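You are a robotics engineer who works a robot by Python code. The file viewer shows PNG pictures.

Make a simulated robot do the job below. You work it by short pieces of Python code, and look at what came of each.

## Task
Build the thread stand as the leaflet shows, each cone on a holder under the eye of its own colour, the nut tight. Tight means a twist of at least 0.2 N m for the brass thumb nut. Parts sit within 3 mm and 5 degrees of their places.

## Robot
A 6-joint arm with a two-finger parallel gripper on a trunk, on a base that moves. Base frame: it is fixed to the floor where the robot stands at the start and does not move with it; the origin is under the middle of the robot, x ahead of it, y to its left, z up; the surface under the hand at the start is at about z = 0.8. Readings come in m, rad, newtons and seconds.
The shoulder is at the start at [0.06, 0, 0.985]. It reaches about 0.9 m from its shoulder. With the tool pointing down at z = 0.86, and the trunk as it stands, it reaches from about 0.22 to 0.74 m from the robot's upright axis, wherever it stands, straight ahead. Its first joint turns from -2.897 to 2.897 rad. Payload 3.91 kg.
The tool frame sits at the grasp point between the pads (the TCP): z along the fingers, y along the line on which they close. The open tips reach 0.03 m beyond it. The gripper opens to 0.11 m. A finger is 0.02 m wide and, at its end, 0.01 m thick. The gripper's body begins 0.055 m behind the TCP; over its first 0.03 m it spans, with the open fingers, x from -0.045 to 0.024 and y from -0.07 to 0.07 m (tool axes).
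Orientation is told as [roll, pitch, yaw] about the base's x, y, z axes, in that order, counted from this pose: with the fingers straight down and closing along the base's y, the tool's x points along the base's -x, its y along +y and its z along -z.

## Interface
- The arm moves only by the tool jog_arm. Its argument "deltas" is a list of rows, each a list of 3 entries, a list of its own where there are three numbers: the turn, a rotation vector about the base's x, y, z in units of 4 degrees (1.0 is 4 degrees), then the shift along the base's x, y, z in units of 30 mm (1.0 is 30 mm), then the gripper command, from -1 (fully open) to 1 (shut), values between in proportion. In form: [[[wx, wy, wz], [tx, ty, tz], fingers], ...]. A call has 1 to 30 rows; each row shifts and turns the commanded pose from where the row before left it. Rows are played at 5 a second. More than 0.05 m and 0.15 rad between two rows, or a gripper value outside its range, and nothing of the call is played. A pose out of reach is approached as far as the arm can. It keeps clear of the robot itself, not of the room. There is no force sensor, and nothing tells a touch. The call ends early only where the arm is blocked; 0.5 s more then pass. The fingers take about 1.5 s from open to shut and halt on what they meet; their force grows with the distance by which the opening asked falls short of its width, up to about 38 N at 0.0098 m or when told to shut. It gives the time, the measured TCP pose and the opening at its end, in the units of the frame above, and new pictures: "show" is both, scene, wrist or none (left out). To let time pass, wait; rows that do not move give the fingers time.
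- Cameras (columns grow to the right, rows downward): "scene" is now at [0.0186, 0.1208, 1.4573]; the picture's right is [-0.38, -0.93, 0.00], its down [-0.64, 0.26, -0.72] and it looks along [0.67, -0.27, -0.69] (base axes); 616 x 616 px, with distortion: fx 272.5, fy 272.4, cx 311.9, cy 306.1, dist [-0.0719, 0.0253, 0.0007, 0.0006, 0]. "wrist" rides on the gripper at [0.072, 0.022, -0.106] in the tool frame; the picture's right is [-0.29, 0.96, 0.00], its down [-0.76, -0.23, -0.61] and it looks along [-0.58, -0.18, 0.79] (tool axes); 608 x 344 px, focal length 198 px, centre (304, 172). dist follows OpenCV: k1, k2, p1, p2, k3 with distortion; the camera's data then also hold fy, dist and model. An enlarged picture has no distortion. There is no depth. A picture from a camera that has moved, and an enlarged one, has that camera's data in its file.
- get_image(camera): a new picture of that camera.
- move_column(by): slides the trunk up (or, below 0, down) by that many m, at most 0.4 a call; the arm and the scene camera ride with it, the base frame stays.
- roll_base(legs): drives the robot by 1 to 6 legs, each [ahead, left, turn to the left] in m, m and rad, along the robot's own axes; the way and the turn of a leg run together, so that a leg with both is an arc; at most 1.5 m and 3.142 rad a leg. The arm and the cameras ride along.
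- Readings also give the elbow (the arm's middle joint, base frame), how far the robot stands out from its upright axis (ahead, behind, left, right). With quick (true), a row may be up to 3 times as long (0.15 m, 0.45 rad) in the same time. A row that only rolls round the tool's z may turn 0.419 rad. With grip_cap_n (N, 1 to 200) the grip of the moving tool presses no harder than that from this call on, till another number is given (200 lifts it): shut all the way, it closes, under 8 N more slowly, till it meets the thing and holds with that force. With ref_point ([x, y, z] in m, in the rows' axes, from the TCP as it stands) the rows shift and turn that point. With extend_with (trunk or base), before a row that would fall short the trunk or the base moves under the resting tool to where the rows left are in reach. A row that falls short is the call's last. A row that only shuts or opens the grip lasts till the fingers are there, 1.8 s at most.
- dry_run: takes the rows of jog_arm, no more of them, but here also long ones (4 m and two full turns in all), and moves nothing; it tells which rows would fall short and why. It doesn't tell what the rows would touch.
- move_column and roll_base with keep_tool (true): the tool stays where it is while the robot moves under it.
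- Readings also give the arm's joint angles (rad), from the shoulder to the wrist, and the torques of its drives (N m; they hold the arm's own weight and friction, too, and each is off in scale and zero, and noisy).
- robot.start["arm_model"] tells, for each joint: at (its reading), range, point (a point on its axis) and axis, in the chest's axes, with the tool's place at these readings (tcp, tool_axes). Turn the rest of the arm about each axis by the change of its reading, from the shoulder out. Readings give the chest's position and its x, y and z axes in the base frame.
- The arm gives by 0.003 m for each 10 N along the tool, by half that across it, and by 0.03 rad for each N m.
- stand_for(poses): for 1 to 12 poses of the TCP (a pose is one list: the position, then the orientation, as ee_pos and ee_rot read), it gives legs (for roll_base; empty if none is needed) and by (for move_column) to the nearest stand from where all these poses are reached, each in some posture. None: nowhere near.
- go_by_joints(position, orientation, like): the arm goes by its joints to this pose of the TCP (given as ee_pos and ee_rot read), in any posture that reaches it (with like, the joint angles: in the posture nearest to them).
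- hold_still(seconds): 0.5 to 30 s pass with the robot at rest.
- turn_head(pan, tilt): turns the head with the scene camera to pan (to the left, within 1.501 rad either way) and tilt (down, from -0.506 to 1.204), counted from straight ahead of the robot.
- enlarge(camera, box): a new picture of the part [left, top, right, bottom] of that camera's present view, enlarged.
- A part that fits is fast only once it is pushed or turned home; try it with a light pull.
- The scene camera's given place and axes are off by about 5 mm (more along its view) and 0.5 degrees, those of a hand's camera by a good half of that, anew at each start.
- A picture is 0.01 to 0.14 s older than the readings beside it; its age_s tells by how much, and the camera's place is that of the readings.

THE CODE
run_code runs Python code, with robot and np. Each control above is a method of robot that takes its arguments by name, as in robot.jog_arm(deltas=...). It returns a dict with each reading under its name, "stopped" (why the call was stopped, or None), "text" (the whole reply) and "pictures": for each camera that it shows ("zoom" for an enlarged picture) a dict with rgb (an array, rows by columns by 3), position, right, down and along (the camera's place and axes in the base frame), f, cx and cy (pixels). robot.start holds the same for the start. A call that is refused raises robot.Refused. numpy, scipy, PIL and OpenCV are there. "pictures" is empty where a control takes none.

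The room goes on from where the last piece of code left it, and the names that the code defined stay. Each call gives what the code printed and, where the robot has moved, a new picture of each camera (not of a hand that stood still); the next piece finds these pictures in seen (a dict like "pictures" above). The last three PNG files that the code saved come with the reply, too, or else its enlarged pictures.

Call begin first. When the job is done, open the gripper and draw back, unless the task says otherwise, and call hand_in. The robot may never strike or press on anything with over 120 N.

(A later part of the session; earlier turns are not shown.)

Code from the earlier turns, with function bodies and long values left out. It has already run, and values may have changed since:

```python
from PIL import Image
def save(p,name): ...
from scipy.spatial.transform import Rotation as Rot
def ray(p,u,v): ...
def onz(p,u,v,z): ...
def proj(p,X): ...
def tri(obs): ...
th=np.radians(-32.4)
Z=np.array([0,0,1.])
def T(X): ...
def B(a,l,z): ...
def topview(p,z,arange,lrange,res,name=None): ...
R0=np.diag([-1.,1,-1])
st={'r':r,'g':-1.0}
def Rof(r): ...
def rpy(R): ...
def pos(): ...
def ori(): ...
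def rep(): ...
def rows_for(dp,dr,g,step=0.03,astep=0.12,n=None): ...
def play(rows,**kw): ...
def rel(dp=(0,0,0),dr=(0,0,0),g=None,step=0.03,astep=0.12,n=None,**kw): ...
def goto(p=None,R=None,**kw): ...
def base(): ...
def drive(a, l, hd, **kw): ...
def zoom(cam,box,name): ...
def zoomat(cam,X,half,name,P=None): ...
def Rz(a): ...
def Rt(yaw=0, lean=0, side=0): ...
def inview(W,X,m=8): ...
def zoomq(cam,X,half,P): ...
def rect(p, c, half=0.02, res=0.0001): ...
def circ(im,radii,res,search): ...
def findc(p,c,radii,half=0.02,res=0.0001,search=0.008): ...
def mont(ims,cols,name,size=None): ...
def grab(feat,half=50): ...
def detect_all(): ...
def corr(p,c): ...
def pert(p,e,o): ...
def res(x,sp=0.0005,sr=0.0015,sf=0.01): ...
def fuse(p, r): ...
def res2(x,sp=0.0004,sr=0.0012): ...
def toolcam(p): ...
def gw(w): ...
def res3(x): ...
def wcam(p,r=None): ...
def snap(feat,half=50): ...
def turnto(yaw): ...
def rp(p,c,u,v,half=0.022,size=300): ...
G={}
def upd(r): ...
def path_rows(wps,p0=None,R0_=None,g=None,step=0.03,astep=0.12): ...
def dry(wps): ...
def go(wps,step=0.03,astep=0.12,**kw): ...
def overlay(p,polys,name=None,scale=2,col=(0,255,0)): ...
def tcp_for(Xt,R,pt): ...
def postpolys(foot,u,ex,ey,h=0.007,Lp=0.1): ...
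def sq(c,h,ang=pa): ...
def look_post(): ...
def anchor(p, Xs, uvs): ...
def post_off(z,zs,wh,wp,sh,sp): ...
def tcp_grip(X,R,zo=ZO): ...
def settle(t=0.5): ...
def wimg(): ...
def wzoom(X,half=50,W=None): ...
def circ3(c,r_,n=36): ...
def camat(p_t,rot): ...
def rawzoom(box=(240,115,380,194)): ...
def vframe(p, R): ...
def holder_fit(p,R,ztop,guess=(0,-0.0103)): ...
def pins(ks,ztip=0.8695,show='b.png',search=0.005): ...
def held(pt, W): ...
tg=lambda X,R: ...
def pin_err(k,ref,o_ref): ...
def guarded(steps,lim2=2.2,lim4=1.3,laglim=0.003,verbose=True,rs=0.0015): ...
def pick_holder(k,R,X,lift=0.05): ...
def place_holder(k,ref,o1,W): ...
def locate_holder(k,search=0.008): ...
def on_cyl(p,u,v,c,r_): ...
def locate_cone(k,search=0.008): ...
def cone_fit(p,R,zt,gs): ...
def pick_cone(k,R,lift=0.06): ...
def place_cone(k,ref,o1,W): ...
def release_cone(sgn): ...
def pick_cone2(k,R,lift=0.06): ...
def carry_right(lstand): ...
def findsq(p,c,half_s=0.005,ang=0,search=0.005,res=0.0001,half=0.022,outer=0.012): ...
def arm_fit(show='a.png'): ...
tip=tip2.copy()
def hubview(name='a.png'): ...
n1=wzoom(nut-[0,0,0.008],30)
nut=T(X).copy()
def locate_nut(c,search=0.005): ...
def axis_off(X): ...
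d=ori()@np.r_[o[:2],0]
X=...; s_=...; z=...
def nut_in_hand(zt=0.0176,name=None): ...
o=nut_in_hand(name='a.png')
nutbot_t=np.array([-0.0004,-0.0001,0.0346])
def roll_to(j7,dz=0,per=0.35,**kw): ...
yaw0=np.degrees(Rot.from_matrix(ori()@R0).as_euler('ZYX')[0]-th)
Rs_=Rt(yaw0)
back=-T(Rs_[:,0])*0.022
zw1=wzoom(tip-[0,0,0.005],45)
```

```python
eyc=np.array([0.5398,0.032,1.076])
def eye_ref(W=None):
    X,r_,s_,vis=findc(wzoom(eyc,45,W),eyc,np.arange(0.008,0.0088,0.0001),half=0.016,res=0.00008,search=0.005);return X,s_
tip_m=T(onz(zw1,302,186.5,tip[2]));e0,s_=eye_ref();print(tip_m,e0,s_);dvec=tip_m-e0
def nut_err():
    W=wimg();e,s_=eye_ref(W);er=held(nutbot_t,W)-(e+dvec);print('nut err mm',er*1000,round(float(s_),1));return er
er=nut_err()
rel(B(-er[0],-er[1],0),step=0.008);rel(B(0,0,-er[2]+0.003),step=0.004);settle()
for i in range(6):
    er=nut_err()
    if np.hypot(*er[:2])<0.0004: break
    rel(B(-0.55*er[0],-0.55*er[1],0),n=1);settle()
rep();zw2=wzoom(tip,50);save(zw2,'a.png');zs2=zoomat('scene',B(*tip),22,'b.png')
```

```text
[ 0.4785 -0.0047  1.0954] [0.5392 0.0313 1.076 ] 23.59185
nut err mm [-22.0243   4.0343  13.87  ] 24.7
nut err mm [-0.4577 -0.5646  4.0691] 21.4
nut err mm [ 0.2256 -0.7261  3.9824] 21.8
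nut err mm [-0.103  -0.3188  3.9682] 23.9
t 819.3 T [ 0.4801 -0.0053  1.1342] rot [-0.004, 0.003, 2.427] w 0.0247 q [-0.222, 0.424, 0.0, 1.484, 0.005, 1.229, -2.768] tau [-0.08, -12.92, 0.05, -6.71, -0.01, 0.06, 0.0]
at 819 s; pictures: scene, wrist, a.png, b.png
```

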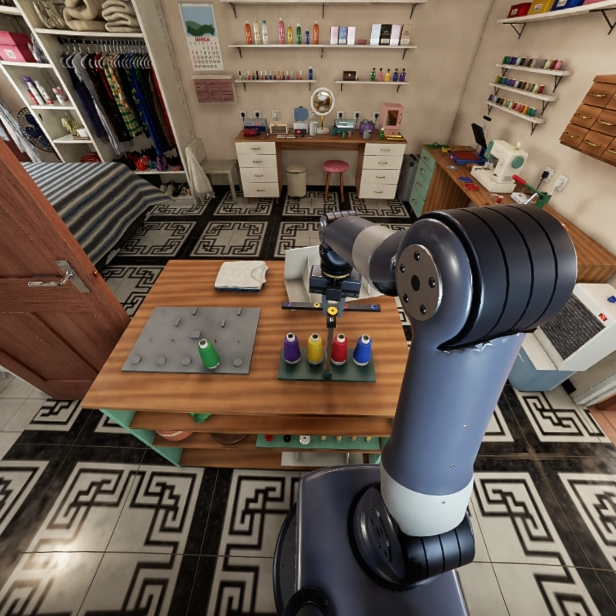

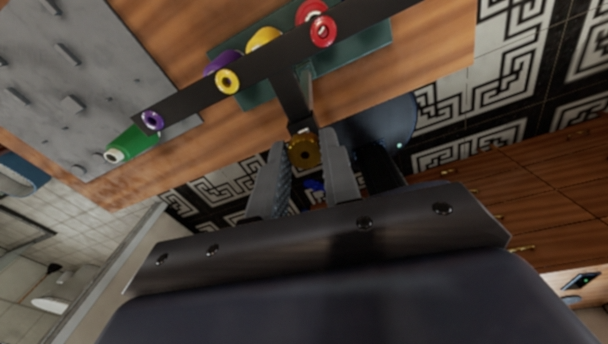

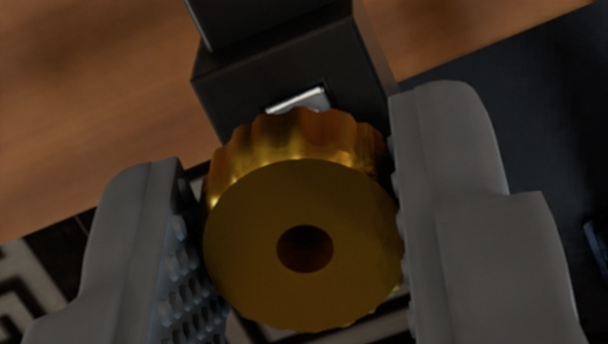

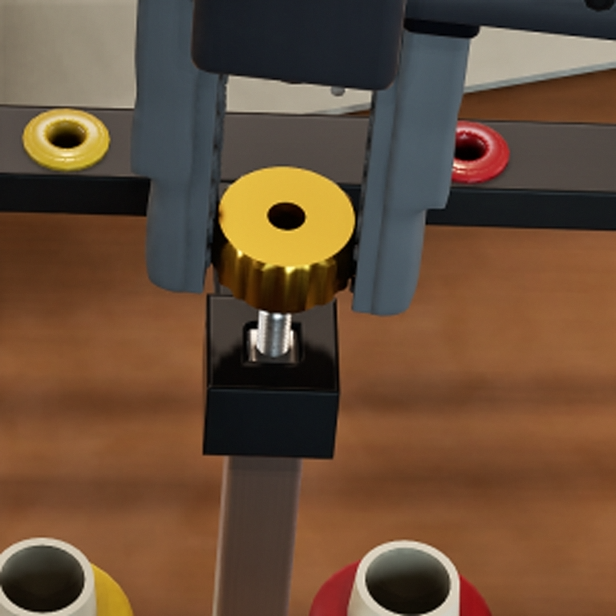

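```python
hubT=np.array([tip_m[0],tip_m[1],1.082]);hc=sq(hubT,0.012);tc=sq(hubT,0.0045)
print(proj(zw2,hc+tc).round(1));print(proj(zs2,hc).round(1))
za_=anchor(zw2,[hc[0],tc[0],tc[1]],[(191,78),(265,111),(323,87)])
zb_=anchor(zs2,hc,[(207,295),(337,298),(339,393),(203,388)])
X,e=tri([(za_,305,248.5),(zb_,286,215)]);print(T(X)-hubT,e)
```

```text
[[190.4  85.1]
 [351.1  17.5]
 [415.  164.3]
 [264.1 221.8]
 [262.7 110.6]
 [321.7  86.5]
 [346.9 140.3]
 [289.2 162.9]]
[[239.9 303.3]
 [370.6 306.6]
 [375.3 406.2]
 [241.4 402.8]]
[ 0.0005 -0.0006  0.0336] [0.0003 0.0003]
at 819 s; pictures: none, as the robot has not moved
```

```python
rel(B(-0.0001,0.0003,-0.001),n=1);settle();nut_err()
print(guarded([0.0015]*8,lim2=1.2,lim4=0.8,laglim=0.003));nut_err();nut_in_hand()
zw2=wzoom(tip,50);save(zw2,'a.png');zs2=zoomat('scene',B(*tip),22,'b.png')
```

```text
nut err mm [ 0.6147 -0.2464  2.3874] 24.3
cum 0.0015 [ 0.4807 -0.0052  1.1315] lag -0.0002 dtau [ 0.19 -0.15 -0.08  0.05  0.05  0.   -0.03]
cum 0.0030 [ 0.4813 -0.0048  1.1301] lag -0.0001 dtau [ 0.08  0.03 -0.04  0.01  0.06 -0.05  0.02]
cum 0.0045 [ 0.4809 -0.0056  1.1271] lag -0.0016 dtau [-0.13  0.56 -0.07  0.08  0.02 -0.15 -0.03]
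cum 0.0060 [ 0.4805 -0.0051  1.1271] lag -0.0001 dtau [-0.18  1.85 -0.14  1.15  0.32 -0.01  0.03]
(False, 0.006)
nut err mm [ 0.5825 -0.0032 -2.1152] 24.9
nut in tool [-0.45 -0.15 17.6 ] r 12.0 4.8 hole [-0.4  -0.15 17.6 ] 3.35 7.5
at 824 s; pictures: scene, wrist, a.png, b.png
```

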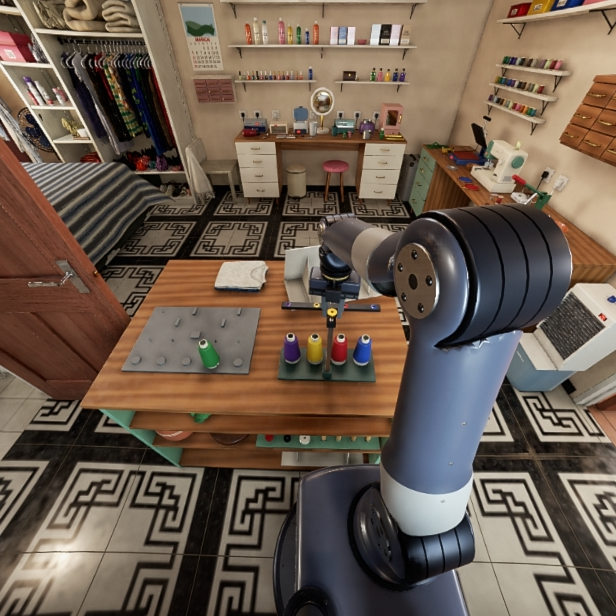

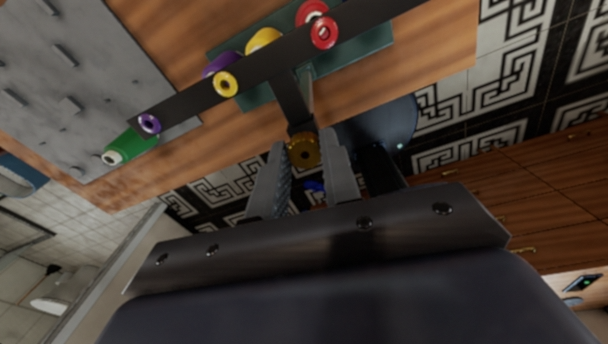

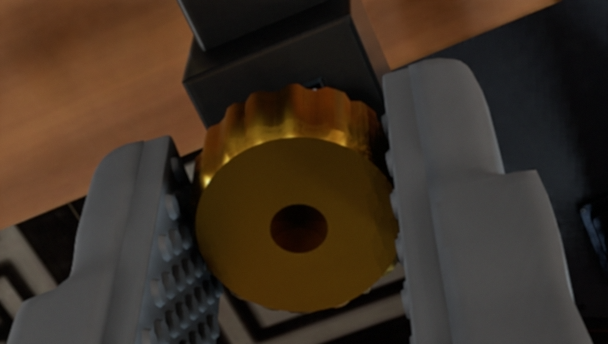

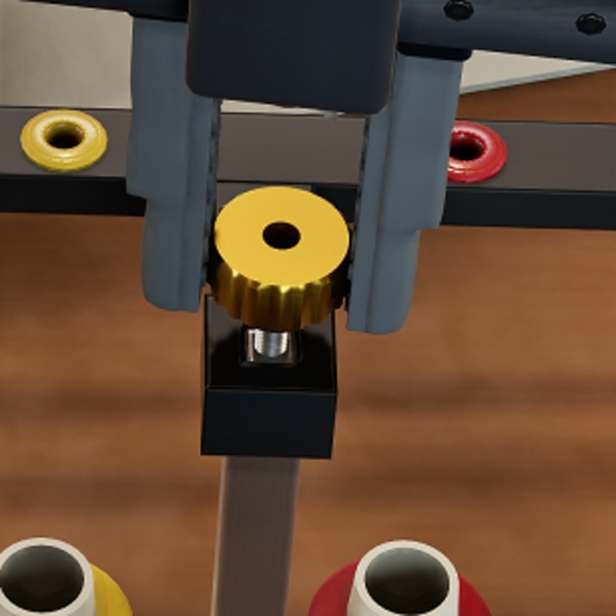

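```python
def roll(dang,dz=0,per=0.2,**kw):
    n=max(1,int(np.ceil(abs(dang)/per)));return play(rows_for([0,0,dz],[0,0,-dang],st['g'],n=n),**kw)
for i in range(4):
    roll(1.41,dz=-0.0003);settle();rep()
    if abs(st['r']['joint torques'][6])>0.25 or st['r'].get('stopped'): break
nut_in_hand();zs2=zoomat('scene',B(*tip),22,'b.png')
```

```text
t 826.7 T [ 0.4798 -0.0057  1.1265] rot [0.003, -0.004, 1.014] w 0.0247 q [-0.222, 0.436, 0.0, 1.491, 0.003, 1.216, -1.354] tau [0.15, -13.31, 0.15, -7.09, -0.31, -0.4, -0.02]
t 829.1 T [ 0.4799 -0.0053  1.1265] rot [-0.002, 0.005, -0.393] w 0.0247 q [-0.225, 0.44, 0.0, 1.485, 0.0, 1.222, 0.059] tau [0.72, -13.34, 0.12, -8.01, -0.35, -0.9, 0.01]
t 831.5 T [ 0.4795 -0.0053  1.1279] rot [-0.008, 0.001, -1.801] w 0.0247 q [-0.223, 0.44, 0.0, 1.484, 0.0, 1.227, 1.463] tau [0.33, -12.33, 0.12, -6.41, -0.18, -0.39, -0.01]
t 833.9 T [ 0.4784 -0.004   1.1267] rot [-0.002, -0.002, 3.071] w 0.0247 q [-0.227, 0.436, 0.0, 1.491, 0.0, 1.218, 2.878] tau [-0.59, -12.44, 0.03, -7.11, -0.08, -0.08, 0.04]
nut in tool [-0.5  -0.15 17.6 ] r 12.0 6.1 hole [-0.45 -0.1  17.6 ] 3.35 9.3
at 834 s; pictures: scene, wrist, b.png
```

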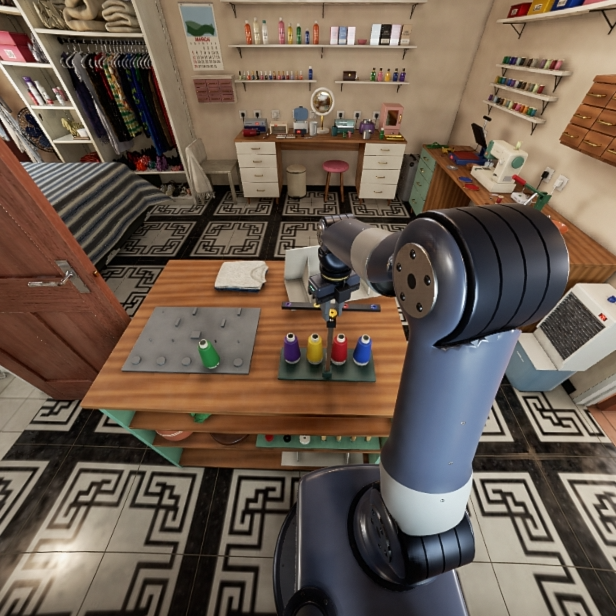

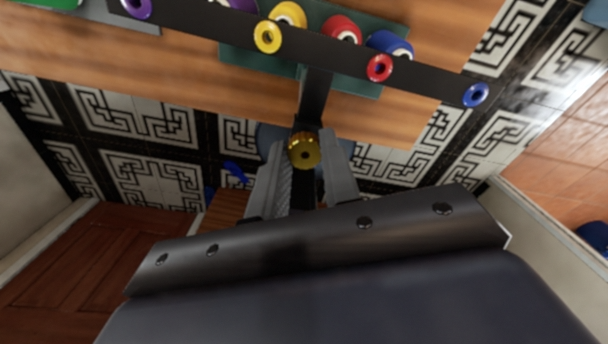

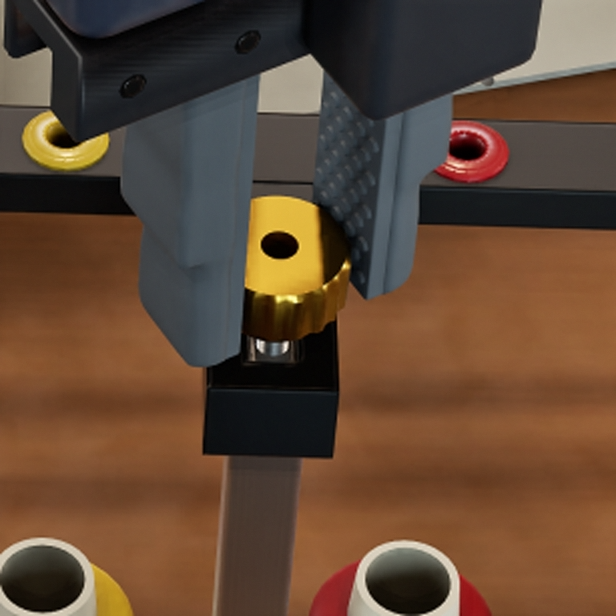

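```python
def nut_height(name=None):
    # height of the nut's top over the yellow eye's plane, from the head camera
    z=zoomq('scene',B(*tip),22,robot.get_image(camera='scene')['pictures']['scene'])
    if name: save(z,name)
    return z
rel(B(0,0,0.002),n=2);settle();rep();za_=nut_height('a.png');nut_in_hand()
rel(B(0,0,-0.002),n=2);settle();rep()
```

```text
t 835.3 T [ 0.4788 -0.0049  1.1297] rot [-0.002, 0.0, 3.071] w 0.0247 q [-0.225, 0.435, 0.0, 1.487, 0.0, 1.222, 2.875] tau [-0.13, -12.91, 0.15, -6.42, -0.03, 0.04, 0.04]
nut in tool [-0.5  -0.15 17.6 ] r 12.0 6.5 hole [-0.45 -0.15 17.6 ] 3.35 10.0
t 836.6 T [ 0.4802 -0.004   1.1268] rot [-0.002, -0.002, 3.071] w 0.0247 q [-0.225, 0.436, 0.0, 1.487, 0.0, 1.22, 2.876] tau [0.18, -13.28, 0.15, -7.25, -0.1, -0.27, 0.0]
at 837 s; pictures: scene, wrist, a.png
```

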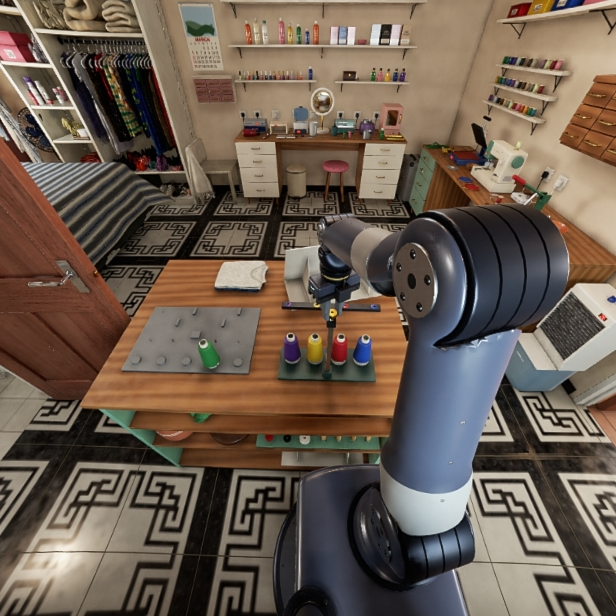

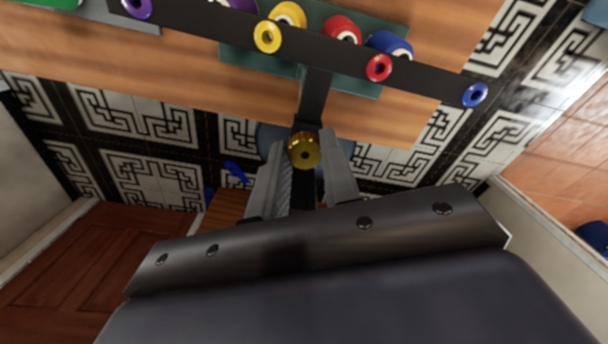

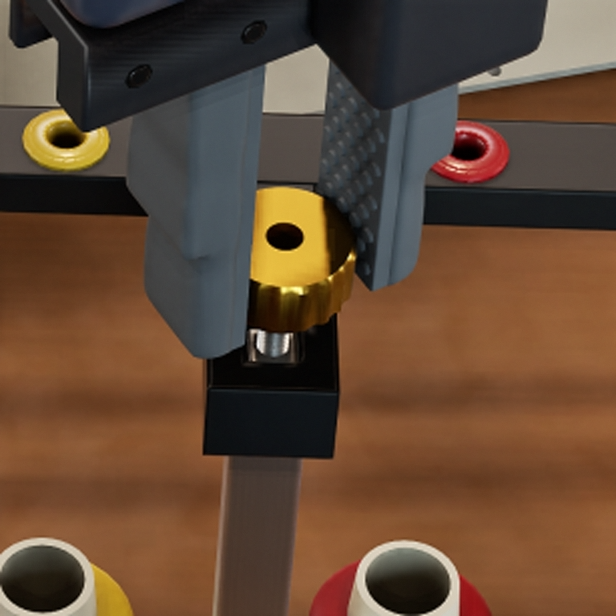

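```python
print(guarded([0.001]*8,lim2=2.0,lim4=1.3,laglim=0.004));nut_height('a.png');nut_in_hand();rep()
```

```text
cum 0.0010 [ 0.4799 -0.005   1.1246] lag -0.0012 dtau [-0.35  0.07 -0.02  0.68  0.04  0.25 -0.02]
cum 0.0020 [ 0.4792 -0.0065  1.124 ] lag -0.0008 dtau [-0.14  0.18 -0.05  0.47 -0.07  0.06  0.  ]
cum 0.0030 [ 0.4795 -0.004   1.1228] lag -0.0010 dtau [-0.46  0.22  0.09  0.55  0.06  0.24  0.04]
cum 0.0040 [ 0.48   -0.0048  1.1226] lag -0.0002 dtau [-0.12  0.14  0.28  0.62  0.    0.26  0.02]
cum 0.0050 [ 0.4788 -0.0052  1.1205] lag -0.0013 dtau [-0.03  0.21 -0.17  0.55 -0.03  0.25  0.04]
cum 0.0060 [ 0.4789 -0.0047  1.1207] lag -0.0001 dtau [-0.62  0.87  0.01  1.74  0.16  0.28  0.06]
cum 0.0070 [ 0.4788 -0.0048  1.1207] lag 0.0009 dtau [-0.39  1.3  -0.24  1.15  0.19  0.33  0.  ]
cum 0.0080 [ 0.4788 -0.005   1.1206] lag 0.0018 dtau [-0.25  1.78  0.07  2.17 -0.04  0.34  0.01]
(False, 0.008)
nut in tool [-0.3  -0.15 17.6 ] r 12.0 7.0 hole [-0.25 -0.1  17.6 ] 3.35 10.7
t 844.2 T [ 0.4788 -0.005   1.1206] rot [-0.002, 0.0, 3.071] w 0.025 q [-0.225, 0.442, 0.0, 1.503, 0.0, 1.197, 2.876] tau [-0.07, -11.5, 0.22, -5.08, -0.14, 0.07, 0.01]
at 844 s; pictures: scene, wrist, a.png
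```

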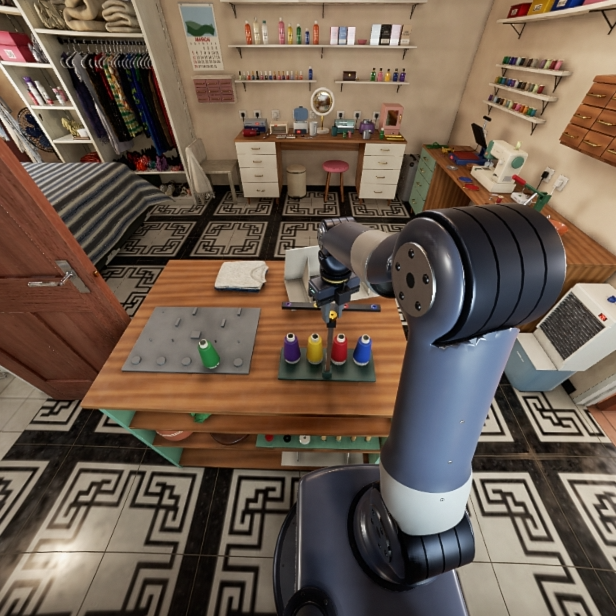

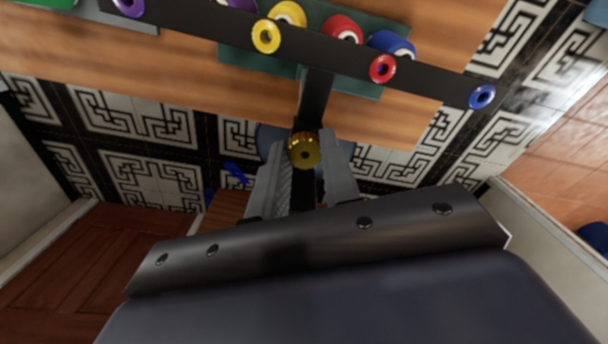

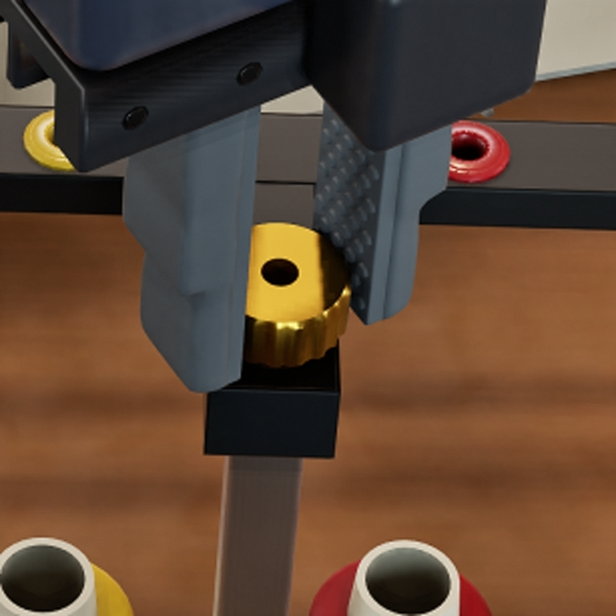

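```python
def rewind(cap=12):
    rel(g=gw(0.036));settle(0.5)
    roll_to(-2.88,per=0.4);settle()
    o=nut_in_hand();return o
rel(B(0,0,0.0015),n=1)
o=rewind();rep();nut_height('a.png')
rel(g=1.0,grip_cap_n=12);settle(0.8);rep();nut_in_hand()
rel(B(0,0,-0.0012),n=1);settle();rep()
for i in range(4):
    roll(1.44,dz=-0.0003);settle();rep()
    if abs(st['r']['joint torques'][6])>0.15 or st['r'].get('stopped'): break
nut_in_hand();nut_height('b.png');
```

```text
nut in tool [-1.6 -1.1 17.6] r 12.05 5.8 hole [-1.55 -1.15 17.6 ] 3.4 6.7
t 849.9 T [ 0.4795 -0.0064  1.1189] rot [-0.002, 0.002, 2.555] w 0.036 q [-0.222, 0.442, 0.0, 1.504, 0.003, 1.192, -2.894] tau [-0.35, -13.04, 0.43, -6.55, -0.02, 0.09, 0.07]
t 851.8 T [ 0.4798 -0.0052  1.1202] rot [0.0, 0.0, 2.555] w 0.0254 q [-0.223, 0.445, 0.0, 1.499, 0.002, 1.197, -2.892] tau [0.45, -12.26, 0.02, -5.24, -0.18, 0.33, 0.01]
nut in tool [-2.1  -0.15 17.6 ] r 12.0 5.0 hole [-2.1  -0.15 17.6 ] 3.35 7.8
t 852.9 T [ 0.4797 -0.0049  1.1202] rot [0.0, 0.0, 2.555] w 0.0254 q [-0.225, 0.445, 0.0, 1.499, 0.0, 1.197, -2.889] tau [-0.55, -11.08, 0.26, -4.67, 0.14, 0.19, 0.02]
t 855.3 T [ 0.4787 -0.0054  1.1197] rot [0.004, 0.003, 1.114] w 0.0254 q [-0.225, 0.445, 0.0, 1.501, -0.003, 1.199, -1.449] tau [-1.96, -12.07, 0.07, -7.42, 0.68, -0.79, 0.02]
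t 857.7 T [ 0.4765 -0.0051  1.1203] rot [-0.003, 0.001, -0.329] w 0.0254 q [-0.229, 0.442, 0.0, 1.506, -0.003, 1.196, -0.002] tau [-0.12, -12.3, 0.21, -7.71, -0.04, -1.1, 0.05]
t 860.1 T [ 0.4781 -0.0036  1.1199] rot [-0.008, 0.003, -1.769] w 0.0254 q [-0.227, 0.449, 0.0, 1.499, 0.002, 1.203, 1.433] tau [1.45, -12.48, 0.08, -6.4, -0.75, -0.4, 0.06]
t 862.5 T [ 0.4805 -0.0038  1.1196] rot [-0.004, -0.005, 3.078] w 0.0254 q [-0.225, 0.449, 0.0, 1.497, 0.003, 1.199, 2.868] tau [0.26, -11.95, 0.29, -6.28, -0.27, -0.25, -0.04]
nut in tool [-1.85 -0.25 17.6 ] r 12.05 7.3 hole [-1.8  -0.25 17.6 ] 3.35 10.4
at 862 s; pictures: scene, wrist, a.png, b.png
```

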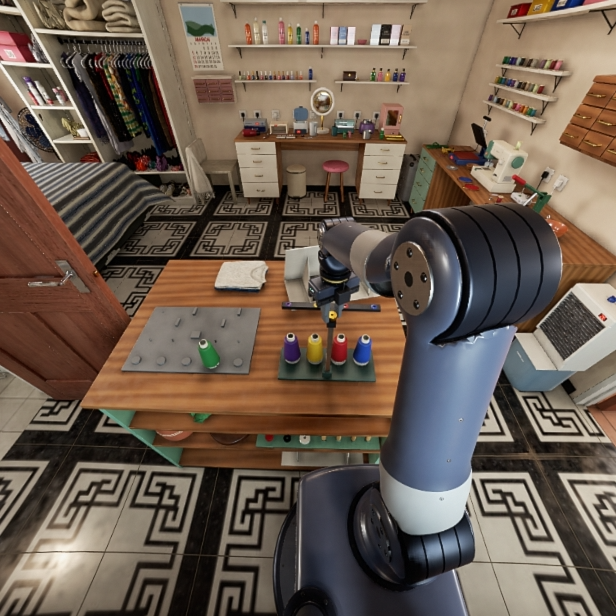

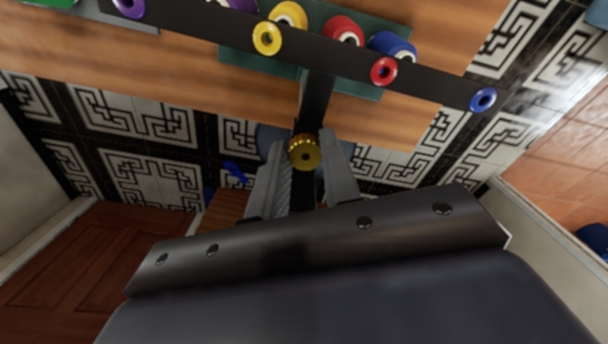

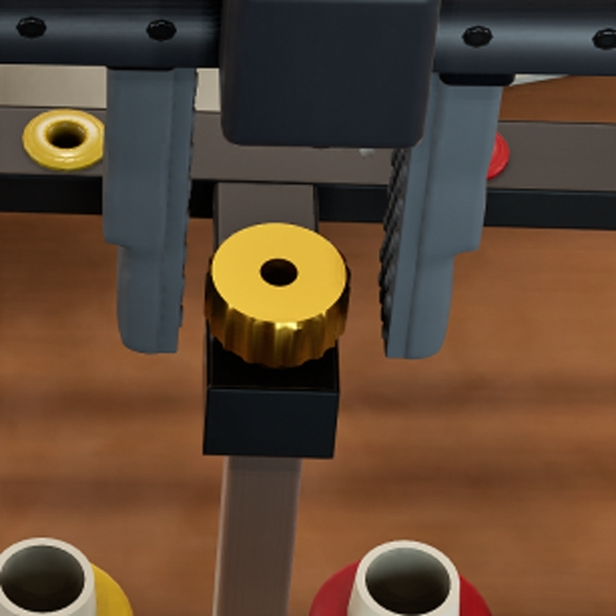

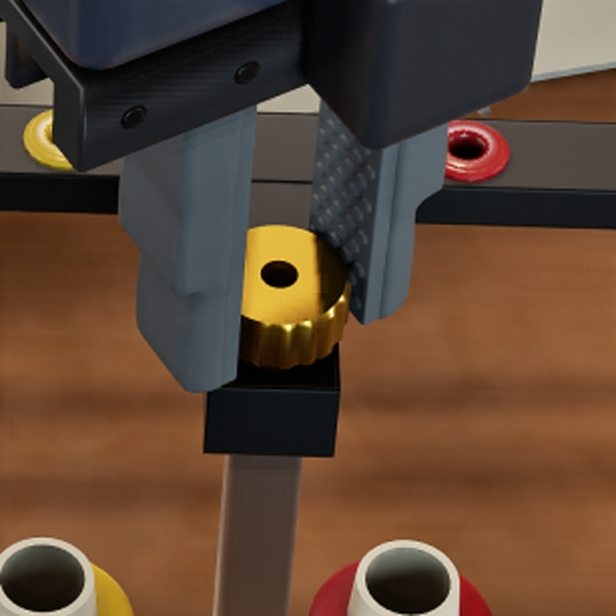

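```python
rel(B(0,0,0.003),n=2);settle();rep();nut_height('a.png');nut_in_hand()
rel(B(0,0,-0.002),n=2);settle();rep()
```

```text
t 863.5 T [ 0.4806 -0.0039  1.1197] rot [-0.004, -0.006, 3.08] w 0.0254 q [-0.223, 0.449, 0.0, 1.497, 0.003, 1.201, 2.866] tau [0.83, -15.42, 0.18, -8.71, -0.42, -0.3, -0.02]
nut in tool [-1.9 -0.3 17.6] r 12.05 7.5 hole [-1.8  -0.25 17.6 ] 3.35 10.6
t 864.5 T [ 0.4806 -0.0039  1.1196] rot [-0.006, -0.006, 3.08] w 0.0254 q [-0.223, 0.449, 0.0, 1.497, 0.003, 1.201, 2.866] tau [0.56, -14.88, 0.36, -8.43, -0.41, -0.38, -0.03]
at 865 s; pictures: scene, wrist, a.png
```

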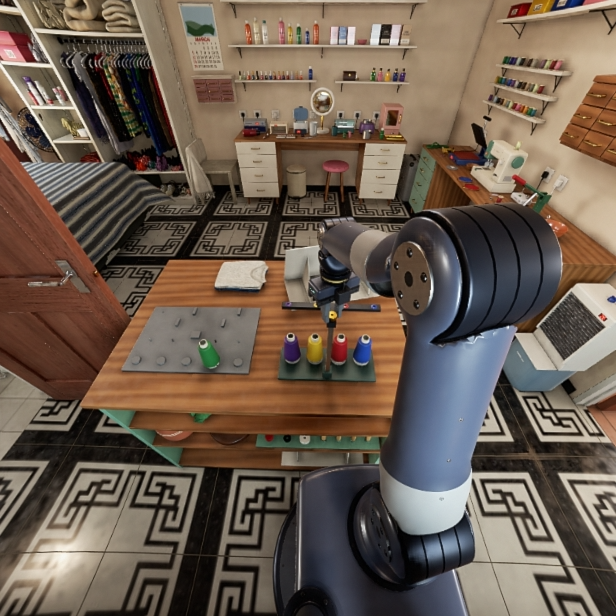

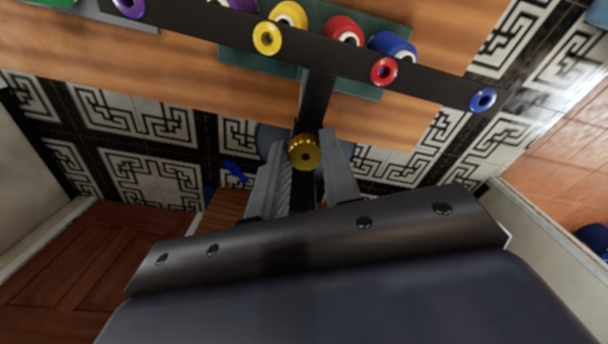

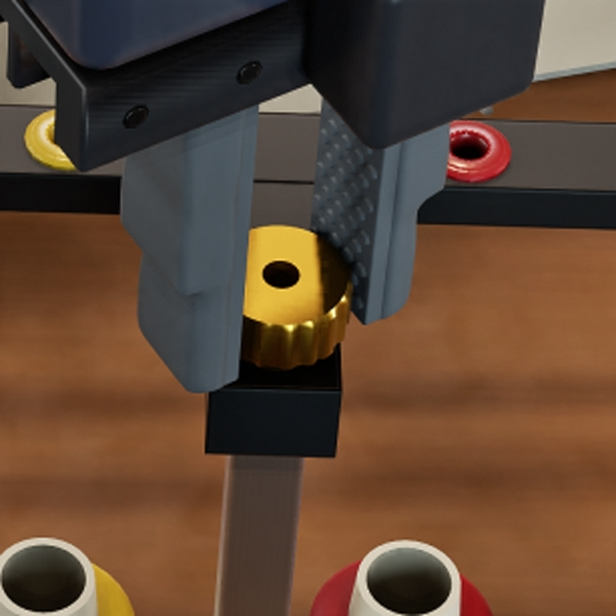

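```python
ntop=[1.1020]
def centre(zt_goal=0.0176):
    for i in range(6):
        W=wimg();zt=held(np.zeros(3),W)[2]-ntop[0]
        o=nut_in_hand(zt)
        if abs(o[0])<0.0005 and abs(o[1])<0.0007 and abs(zt-zt_goal)<0.001: break
        rel(ori()@np.r_[o[:2],zt-zt_goal]*0.5,n=1);settle()
def stroke(cap=10,chunks=8,lim=0.12,pitch=0.001):
    rel(g=gw(0.036));settle(0.5);roll_to(-2.88,per=0.4);settle();centre()
    rel(g=1.0,grip_cap_n=cap);settle(0.8);rep();nut_in_hand()
    for i in range(chunks):
        d=5.76/chunks;roll(d,dz=-pitch*d/(2*np.pi),per=0.18);r=settle();ntop[0]-=pitch*d/(2*np.pi)
        print(i,'j7',r['joint angles'][6],'z',r['ee_pos'][2],'tau',r['joint torques'])
        if abs(r['joint torques'][6])>lim or r.get('stopped'): return True
    return False
done=stroke();print(done);nut_height('a.png');
```

```text
nut in tool [-0.45   -0.9    16.1897] r 11.95 6.4 hole [-0.4    -0.9    16.1897] 3.35 7.3
nut in tool [-0.85   -0.45   17.3468] r 11.95 6.3 hole [-0.85   -0.45   17.3468] 3.35 6.9
nut in tool [-0.85   -0.45   17.3437] r 11.95 7.1 hole [-0.85   -0.45   17.3437] 3.35 7.8
nut in tool [ 0.75    0.3    17.4176] r 11.95 6.2 hole [ 0.75    0.3    17.4176] 3.35 6.7
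nut in tool [-0.15  -0.05  18.199] r 11.95 6.3 hole [-0.15  -0.05  18.199] 3.35 7.2
t 876.7 T [ 0.4789 -0.0047  1.1206] rot [-0.004, -0.005, 2.536] w 0.0241 q [-0.222, 0.443, 0.0, 1.501, 0.007, 1.199, -2.878] tau [0.08, -12.34, 0.35, -6.55, -0.14, -0.14, 0.02]
nut in tool [ 0.25 -0.05 17.6 ] r 11.85 4.6 hole [ 0.25 -0.05 17.6 ] 3.35 6.8
0 j7 -2.15 z 1.1205 tau [-1.46, -12.99, 0.38, -6.95, 0.45, 0.01, 0.0]
1 j7 -1.428 z 1.1203 tau [-1.23, -12.0, 0.2, -6.6, 0.42, -0.3, 0.06]
2 j7 -0.717 z 1.1203 tau [0.32, -14.27, -0.06, -7.32, -0.14, 0.21, -0.05]
3 j7 0.009 z 1.12 tau [0.36, -14.3, 0.43, -8.75, -0.34, -0.37, -0.04]
4 j7 0.733 z 1.1199 tau [-0.56, -14.89, 0.23, -8.31, 0.15, -0.48, -0.02]
5 j7 1.445 z 1.1202 tau [-0.02, -15.73, 0.16, -8.37, -0.2, -0.04, -0.02]
6 j7 2.178 z 1.1202 tau [-0.88, -13.61, 0.36, -7.94, 0.28, -0.57, 0.03]
7 j7 2.889 z 1.1202 tau [0.52, -14.26, 0.23, -7.88, -0.35, -0.71, 0.06]
False
at 891 s; pictures: scene, wrist, a.png
```

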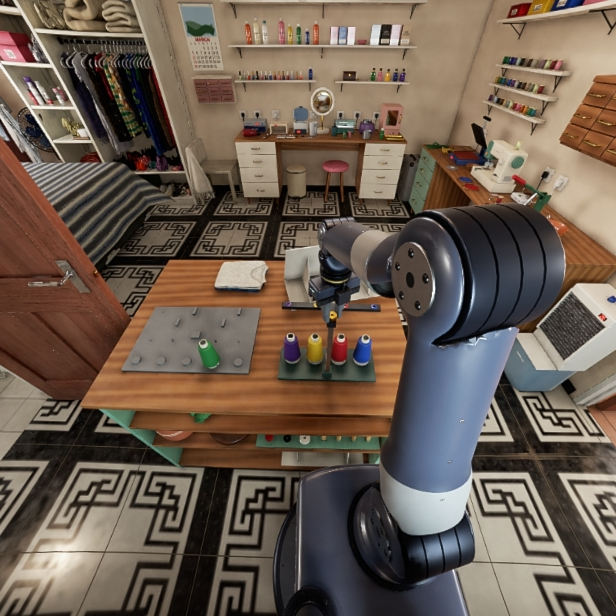

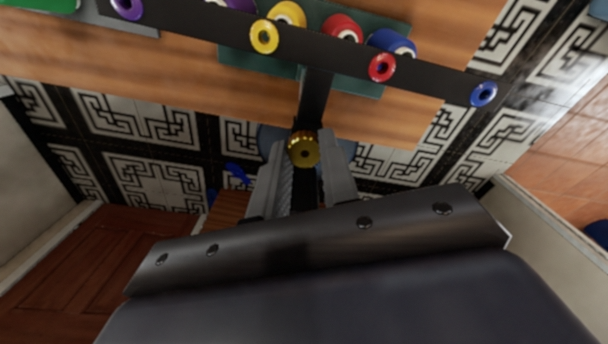

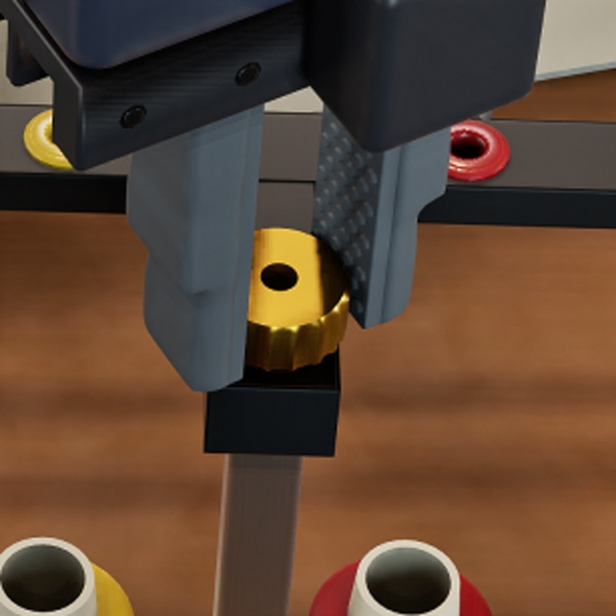

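```python
def stroke(cap=10,chunks=8,lim=0.12,pitch=0.001):
    rel(g=gw(0.036));settle(0.5);roll_to(-2.88,per=0.4);settle();centre()
    rel(g=1.0,grip_cap_n=cap);settle(0.8);rel(B(0,0,-0.0012),n=1);settle();rep();nut_in_hand()
    for i in range(chunks):
        d=5.76/chunks;roll(d,dz=-pitch*d/(2*np.pi),per=0.18);r=settle();ntop[0]-=pitch*d/(2*np.pi)
        print(i,'j7',r['joint angles'][6],'z',r['ee_pos'][2],'tau',r['joint torques'])
        if abs(r['joint torques'][6])>lim or r.get('stopped'): return True
    return False
ims=[]
for k in range(2):
    done=stroke();print(done);ims.append(nut_height()['rgb'])
    if done: break
mont(ims,2,'a.png')
```

```text
nut in tool [-0.45    0.9    19.7854] r 12.0 6.0 hole [-0.4     0.85   19.7854] 3.35 6.7
nut in tool [ 0.35   -0.3    17.4034] r 11.9 6.1 hole [ 0.35   -0.3    17.4034] 3.35 6.4
t 899.3 T [ 0.4795 -0.0044  1.1193] rot [-0.001, -0.001, 2.535] w 0.0254 q [-0.225, 0.443, 0.0, 1.503, 0.002, 1.196, -2.873] tau [0.05, -11.16, 0.16, -4.4, -0.15, 0.34, 0.02]
nut in tool [-0.3  0.  17.6] r 11.85 5.5 hole [-0.3   0.05 17.6 ] 3.35 7.1
0 j7 -2.15 z 1.1196 tau [-0.94, -11.89, 0.35, -5.58, 0.36, 0.22, -0.03]
1 j7 -1.431 z 1.1194 tau [-0.95, -12.15, 0.4, -5.47, 0.13, 0.23, 0.01]
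2 j7 -0.707 z 1.1193 tau [-1.36, -10.82, 0.09, -5.09, 0.52, 0.22, 0.03]
3 j7 0.009 z 1.1191 tau [0.24, -12.11, 0.25, -5.46, -0.16, 0.33, -0.06]
4 j7 0.724 z 1.1188 tau [-0.86, -13.47, 0.26, -7.57, 0.14, -0.47, -0.01]
5 j7 1.45 z 1.1186 tau [-2.57, -12.58, 0.32, -6.55, 0.99, -0.32, 0.04]
6 j7 2.164 z 1.1184 tau [-1.58, -12.81, 0.29, -7.9, 0.59, -1.11, 0.03]
7 j7 2.885 z 1.118 tau [-0.76, -12.62, 0.12, -7.8, 0.19, -0.92, 0.03]
False
nut in tool [-0.65    0.05   17.2898] r 12.0 5.8 hole [-0.6     0.05   17.2898] 3.35 6.2
nut in tool [-0.65    0.05   17.2914] r 12.0 6.7 hole [-0.6     0.05   17.2914] 3.35 7.2
nut in tool [ 0.1    -0.15   17.0914] r 11.9 6.7 hole [ 0.1    -0.15   17.0914] 3.35 7.0
t 923.4 T [ 0.4781 -0.0036  1.1172] rot [-0.002, -0.004, 2.546] w 0.0252 q [-0.227, 0.445, 0.0, 1.506, 0.002, 1.192, -2.88] tau [-0.64, -11.35, 0.2, -6.23, -0.03, -0.45, 0.02]
nut in tool [ 0.75  0.   17.6 ] r 11.9 5.4 hole [ 0.8 -0.  17.6] 3.35 6.8
0 j7 -2.157 z 1.1171 tau [0.1, -11.5, 0.46, -5.06, -0.31, 0.02, -0.01]
1 j7 -1.438 z 1.117 tau [0.27, -12.18, 0.29, -5.36, -0.14, 0.39, -0.07]
2 j7 -0.719 z 1.1169 tau [0.23, -12.27, 0.17, -5.35, -0.22, 0.31, -0.07]
3 j7 0.005 z 1.1168 tau [-0.44, -12.08, 0.36, -5.29, 0.05, 0.32, -0.02]
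4 j7 0.728 z 1.1166 tau [-1.47, -12.01, 0.27, -5.3, 0.42, 0.32, 0.01]
5 j7 1.445 z 1.1179 tau [-0.28, -12.0, 0.48, -5.23, 0.11, 0.29, -0.06]
6 j7 2.161 z 1.1178 tau [-1.49, -12.11, 0.29, -5.62, 0.52, 0.26, 0.03]
7 j7 2.885 z 1.1158 tau [-1.13, -12.17, 0.41, -5.39, 0.43, 0.28, 0.03]
False
at 937 s; pictures: scene, wrist, a.png
```

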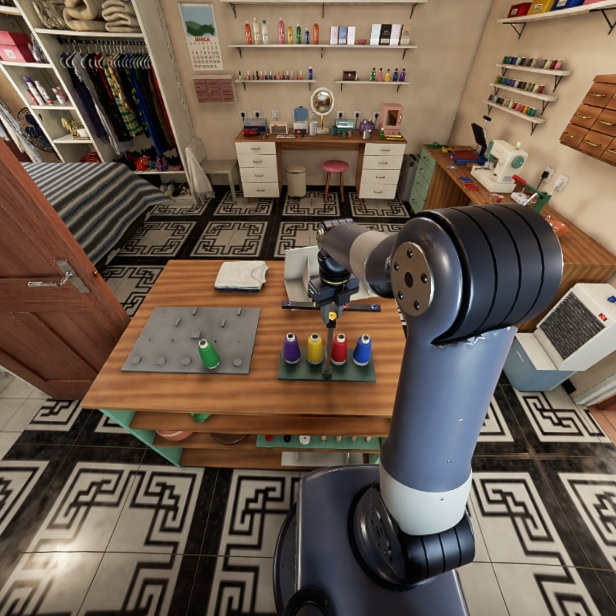

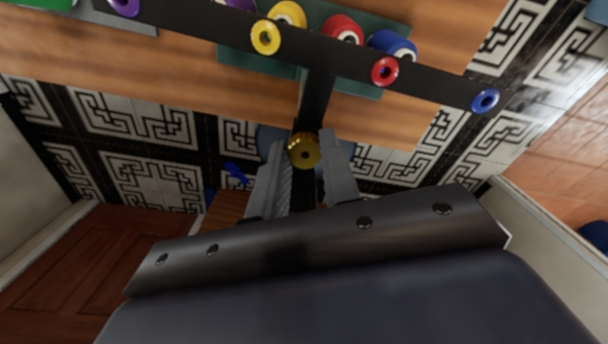

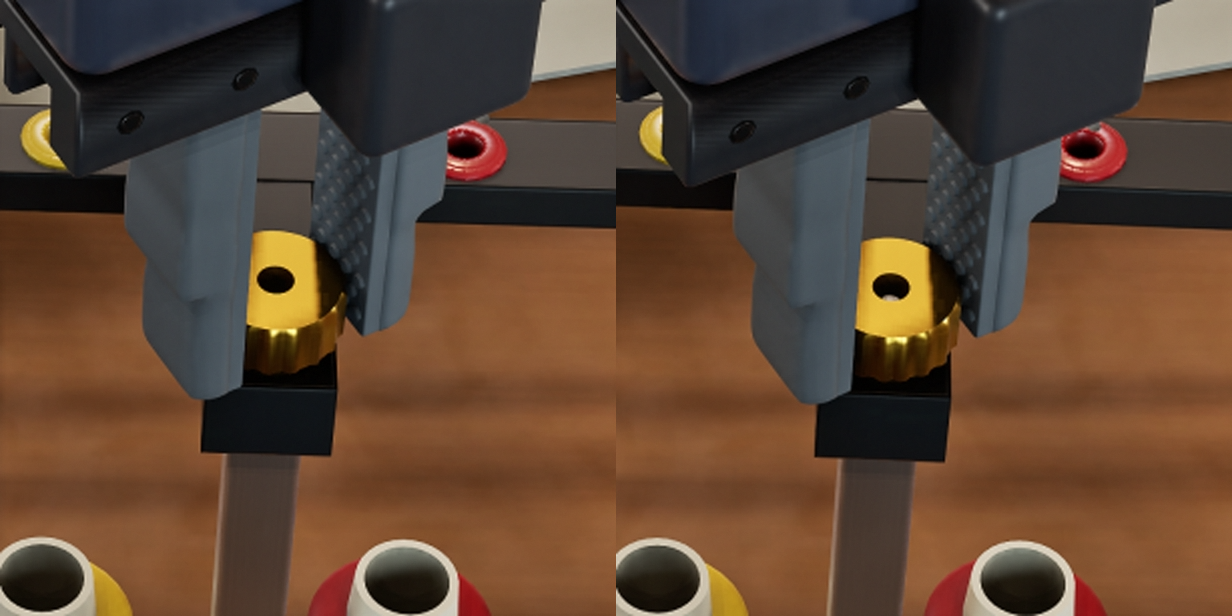

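```python
def eyes_now(ks=('eb','er','ey','ep')):
    W=wimg();out={}
    for k,pk_ in zip(['eb','er','ey','ep'],['p1','p2','p3','p4']):
        c=np.r_[G[pk_][:2],1.076]
        if k in ks and inview(W,B(*c),12):
            X,r_,s_,vis=findc(wzoom(c,45,W),c,np.arange(0.008,0.0088,0.0002),half=0.024,search=0.013)
            if s_>8: out[k]=X;print(k,X,((X-c)*1000).round(1),round(float(s_),1))
    if len(out)>1:
        P_=np.array(list(out.values()));print('arm angle',np.degrees(np.arctan(np.polyfit(P_[:,1],P_[:,0],1)[0])))
    return out
eyes_now()
done=stroke(chunks=12);print(done);nut_height('a.png');eyes_now();
```

```text
eb [ 0.5325 -0.1222  1.076 ] [-2.   0.6  0. ] 18.7
er [ 0.5364 -0.045   1.076 ] [-0.6  0.   0. ] 18.4
ey [0.5402 0.0323 1.076 ] [ 0.7 -0.2  0. ] 14.6
arm angle 2.853148730981232
nut in tool [-0.1    -0.4    17.9795] r 12.0 5.8 hole [-0.1    -0.45   17.9795] 3.35 6.5
t 944.8 T [ 0.4775 -0.005   1.1167] rot [-0.002, 0.001, 2.541] w 0.0254 q [-0.227, 0.443, 0.0, 1.511, 0.002, 1.185, -2.876] tau [-0.62, -11.22, 0.12, -5.15, 0.16, 0.2, -0.01]
nut in tool [ 0.55  0.   17.6 ] r 11.95 5.4 hole [ 0.6 -0.  17.6] 3.35 6.6
0 j7 -2.395 z 1.1165 tau [-1.23, -11.09, 0.19, -4.87, 0.36, 0.15, 0.02]
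1 j7 -1.918 z 1.1164 tau [-0.16, -11.05, 0.28, -4.52, -0.15, 0.38, 0.02]
2 j7 -1.436 z 1.1162 tau [-0.24, -11.06, 0.24, -4.62, 0.03, 0.32, 0.08]
3 j7 -0.956 z 1.1167 tau [0.15, -12.38, 0.15, -4.3, -0.14, 0.8, 0.1]
4 j7 -0.473 z 1.1156 tau [-1.26, -13.16, 0.1, -6.77, 0.38, 0.04, -0.01]
5 j7 0.012 z 1.1163 tau [-0.99, -13.62, 0.05, -7.64, 0.28, -0.36, 0.07]
6 j7 0.485 z 1.1162 tau [0.37, -12.29, -0.1, -6.19, -0.28, -0.13, 0.08]
7 j7 0.969 z 1.1164 tau [-0.44, -13.26, 0.03, -6.28, 0.08, 0.19, -0.03]
8 j7 1.44 z 1.1165 tau [0.38, -11.93, 0.09, -5.32, -0.19, 0.36, 0.05]
9 j7 1.927 z 1.1165 tau [-0.62, -12.44, 0.54, -5.77, 0.26, 0.11, -0.03]
10 j7 2.4 z 1.1163 tau [0.23, -13.31, 0.37, -6.51, 0.0, 0.17, 0.07]
11 j7 2.883 z 1.1159 tau [0.14, -12.12, 0.34, -5.61, -0.1, 0.17, -0.02]
False
eb [ 0.5272 -0.1259  1.076 ] [-7.3 -3.1  0. ] 18.6
er [ 0.5345 -0.0484  1.076 ] [-2.5 -3.4  0. ] 18.2
ey [0.5418 0.0293 1.076 ] [ 2.3 -3.2  0. ] 15.2
arm angle 5.374119407722683
at 963 s; pictures: scene, wrist, a.png
```

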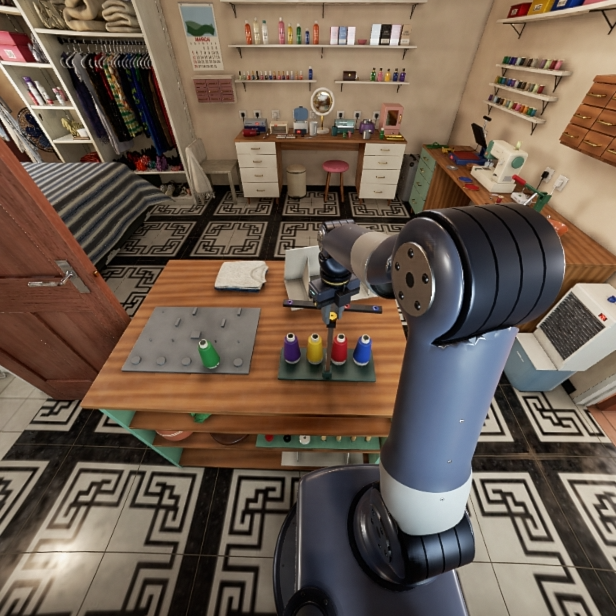

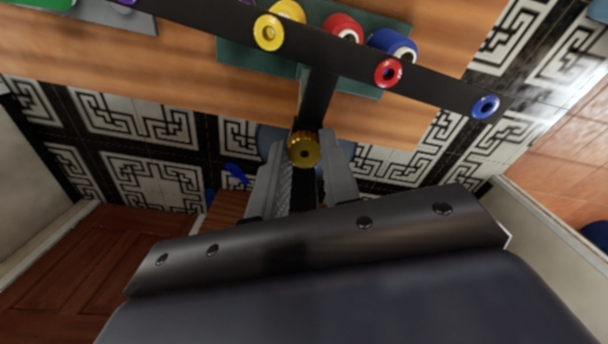

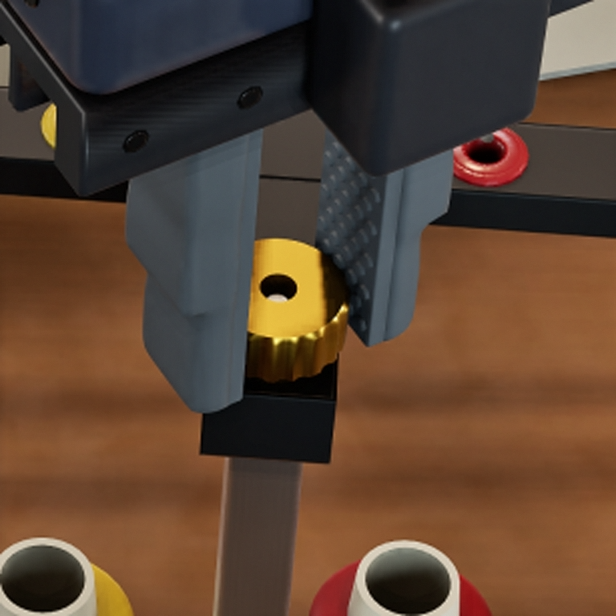

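```python
rel(g=gw(0.04));settle(0.6)
rel(B(0,0,0.04),step=0.008);roll_to(0.22,per=0.4);settle();rep()
go([(B(0.53,-0.028,1.17),Rt(0))]);settle();rep()
eyes_now()
z=wzoom([0.4786,-0.005,1.09],60);ims=[]
for zz,h in [(1.099,0.022),(1.082,0.022)]: ims.append(np.clip((rect(z,[0.4786,-0.005,zz],h,0.00008)/255.)**0.7*255,0,255).astype(np.uint8))
mont(ims,2,'a.png')
z=wzoom([0.50,-0.005,0.82],110);im=rect(z,[0.52,-0.005,0.814],0.18,0.0004);Image.fromarray(im).save('b.png')
zoomat('scene',B(0.49,-0.005,0.96),75,'c.png');
```

```text
t 968.3 T [ 0.4786 -0.0037  1.1556] rot [-0.005, 0.002, -0.552] w 0.0398 q [-0.23, 0.4, 0.0, 1.447, -0.005, 1.295, 0.223] tau [-0.28, -12.01, 0.09, -6.43, 0.06, 0.05, 0.06]
t 969.6 T [ 0.5299 -0.0274  1.1685] rot [0.004, 0.001, -0.561] w 0.0398 q [-0.155, 0.506, 0.0, 1.255, 0.003, 1.379, 0.155] tau [-0.37, -14.74, 0.07, -6.49, 0.01, 0.0, -0.01]
eb [ 0.5277 -0.1271  1.076 ] [-6.8 -4.3  0. ] 17.7
er [ 0.535  -0.0494  1.076 ] [-2.  -4.4  0. ] 13.2
ey [0.5421 0.0283 1.076 ] [ 2.6 -4.2  0. ] 15.8
ep [0.5493 0.1061 1.076 ] [ 7.4 -3.9  0. ] 14.6
arm angle 5.2848004186764
at 970 s; pictures: scene, wrist, a.png, b.png, c.png
```

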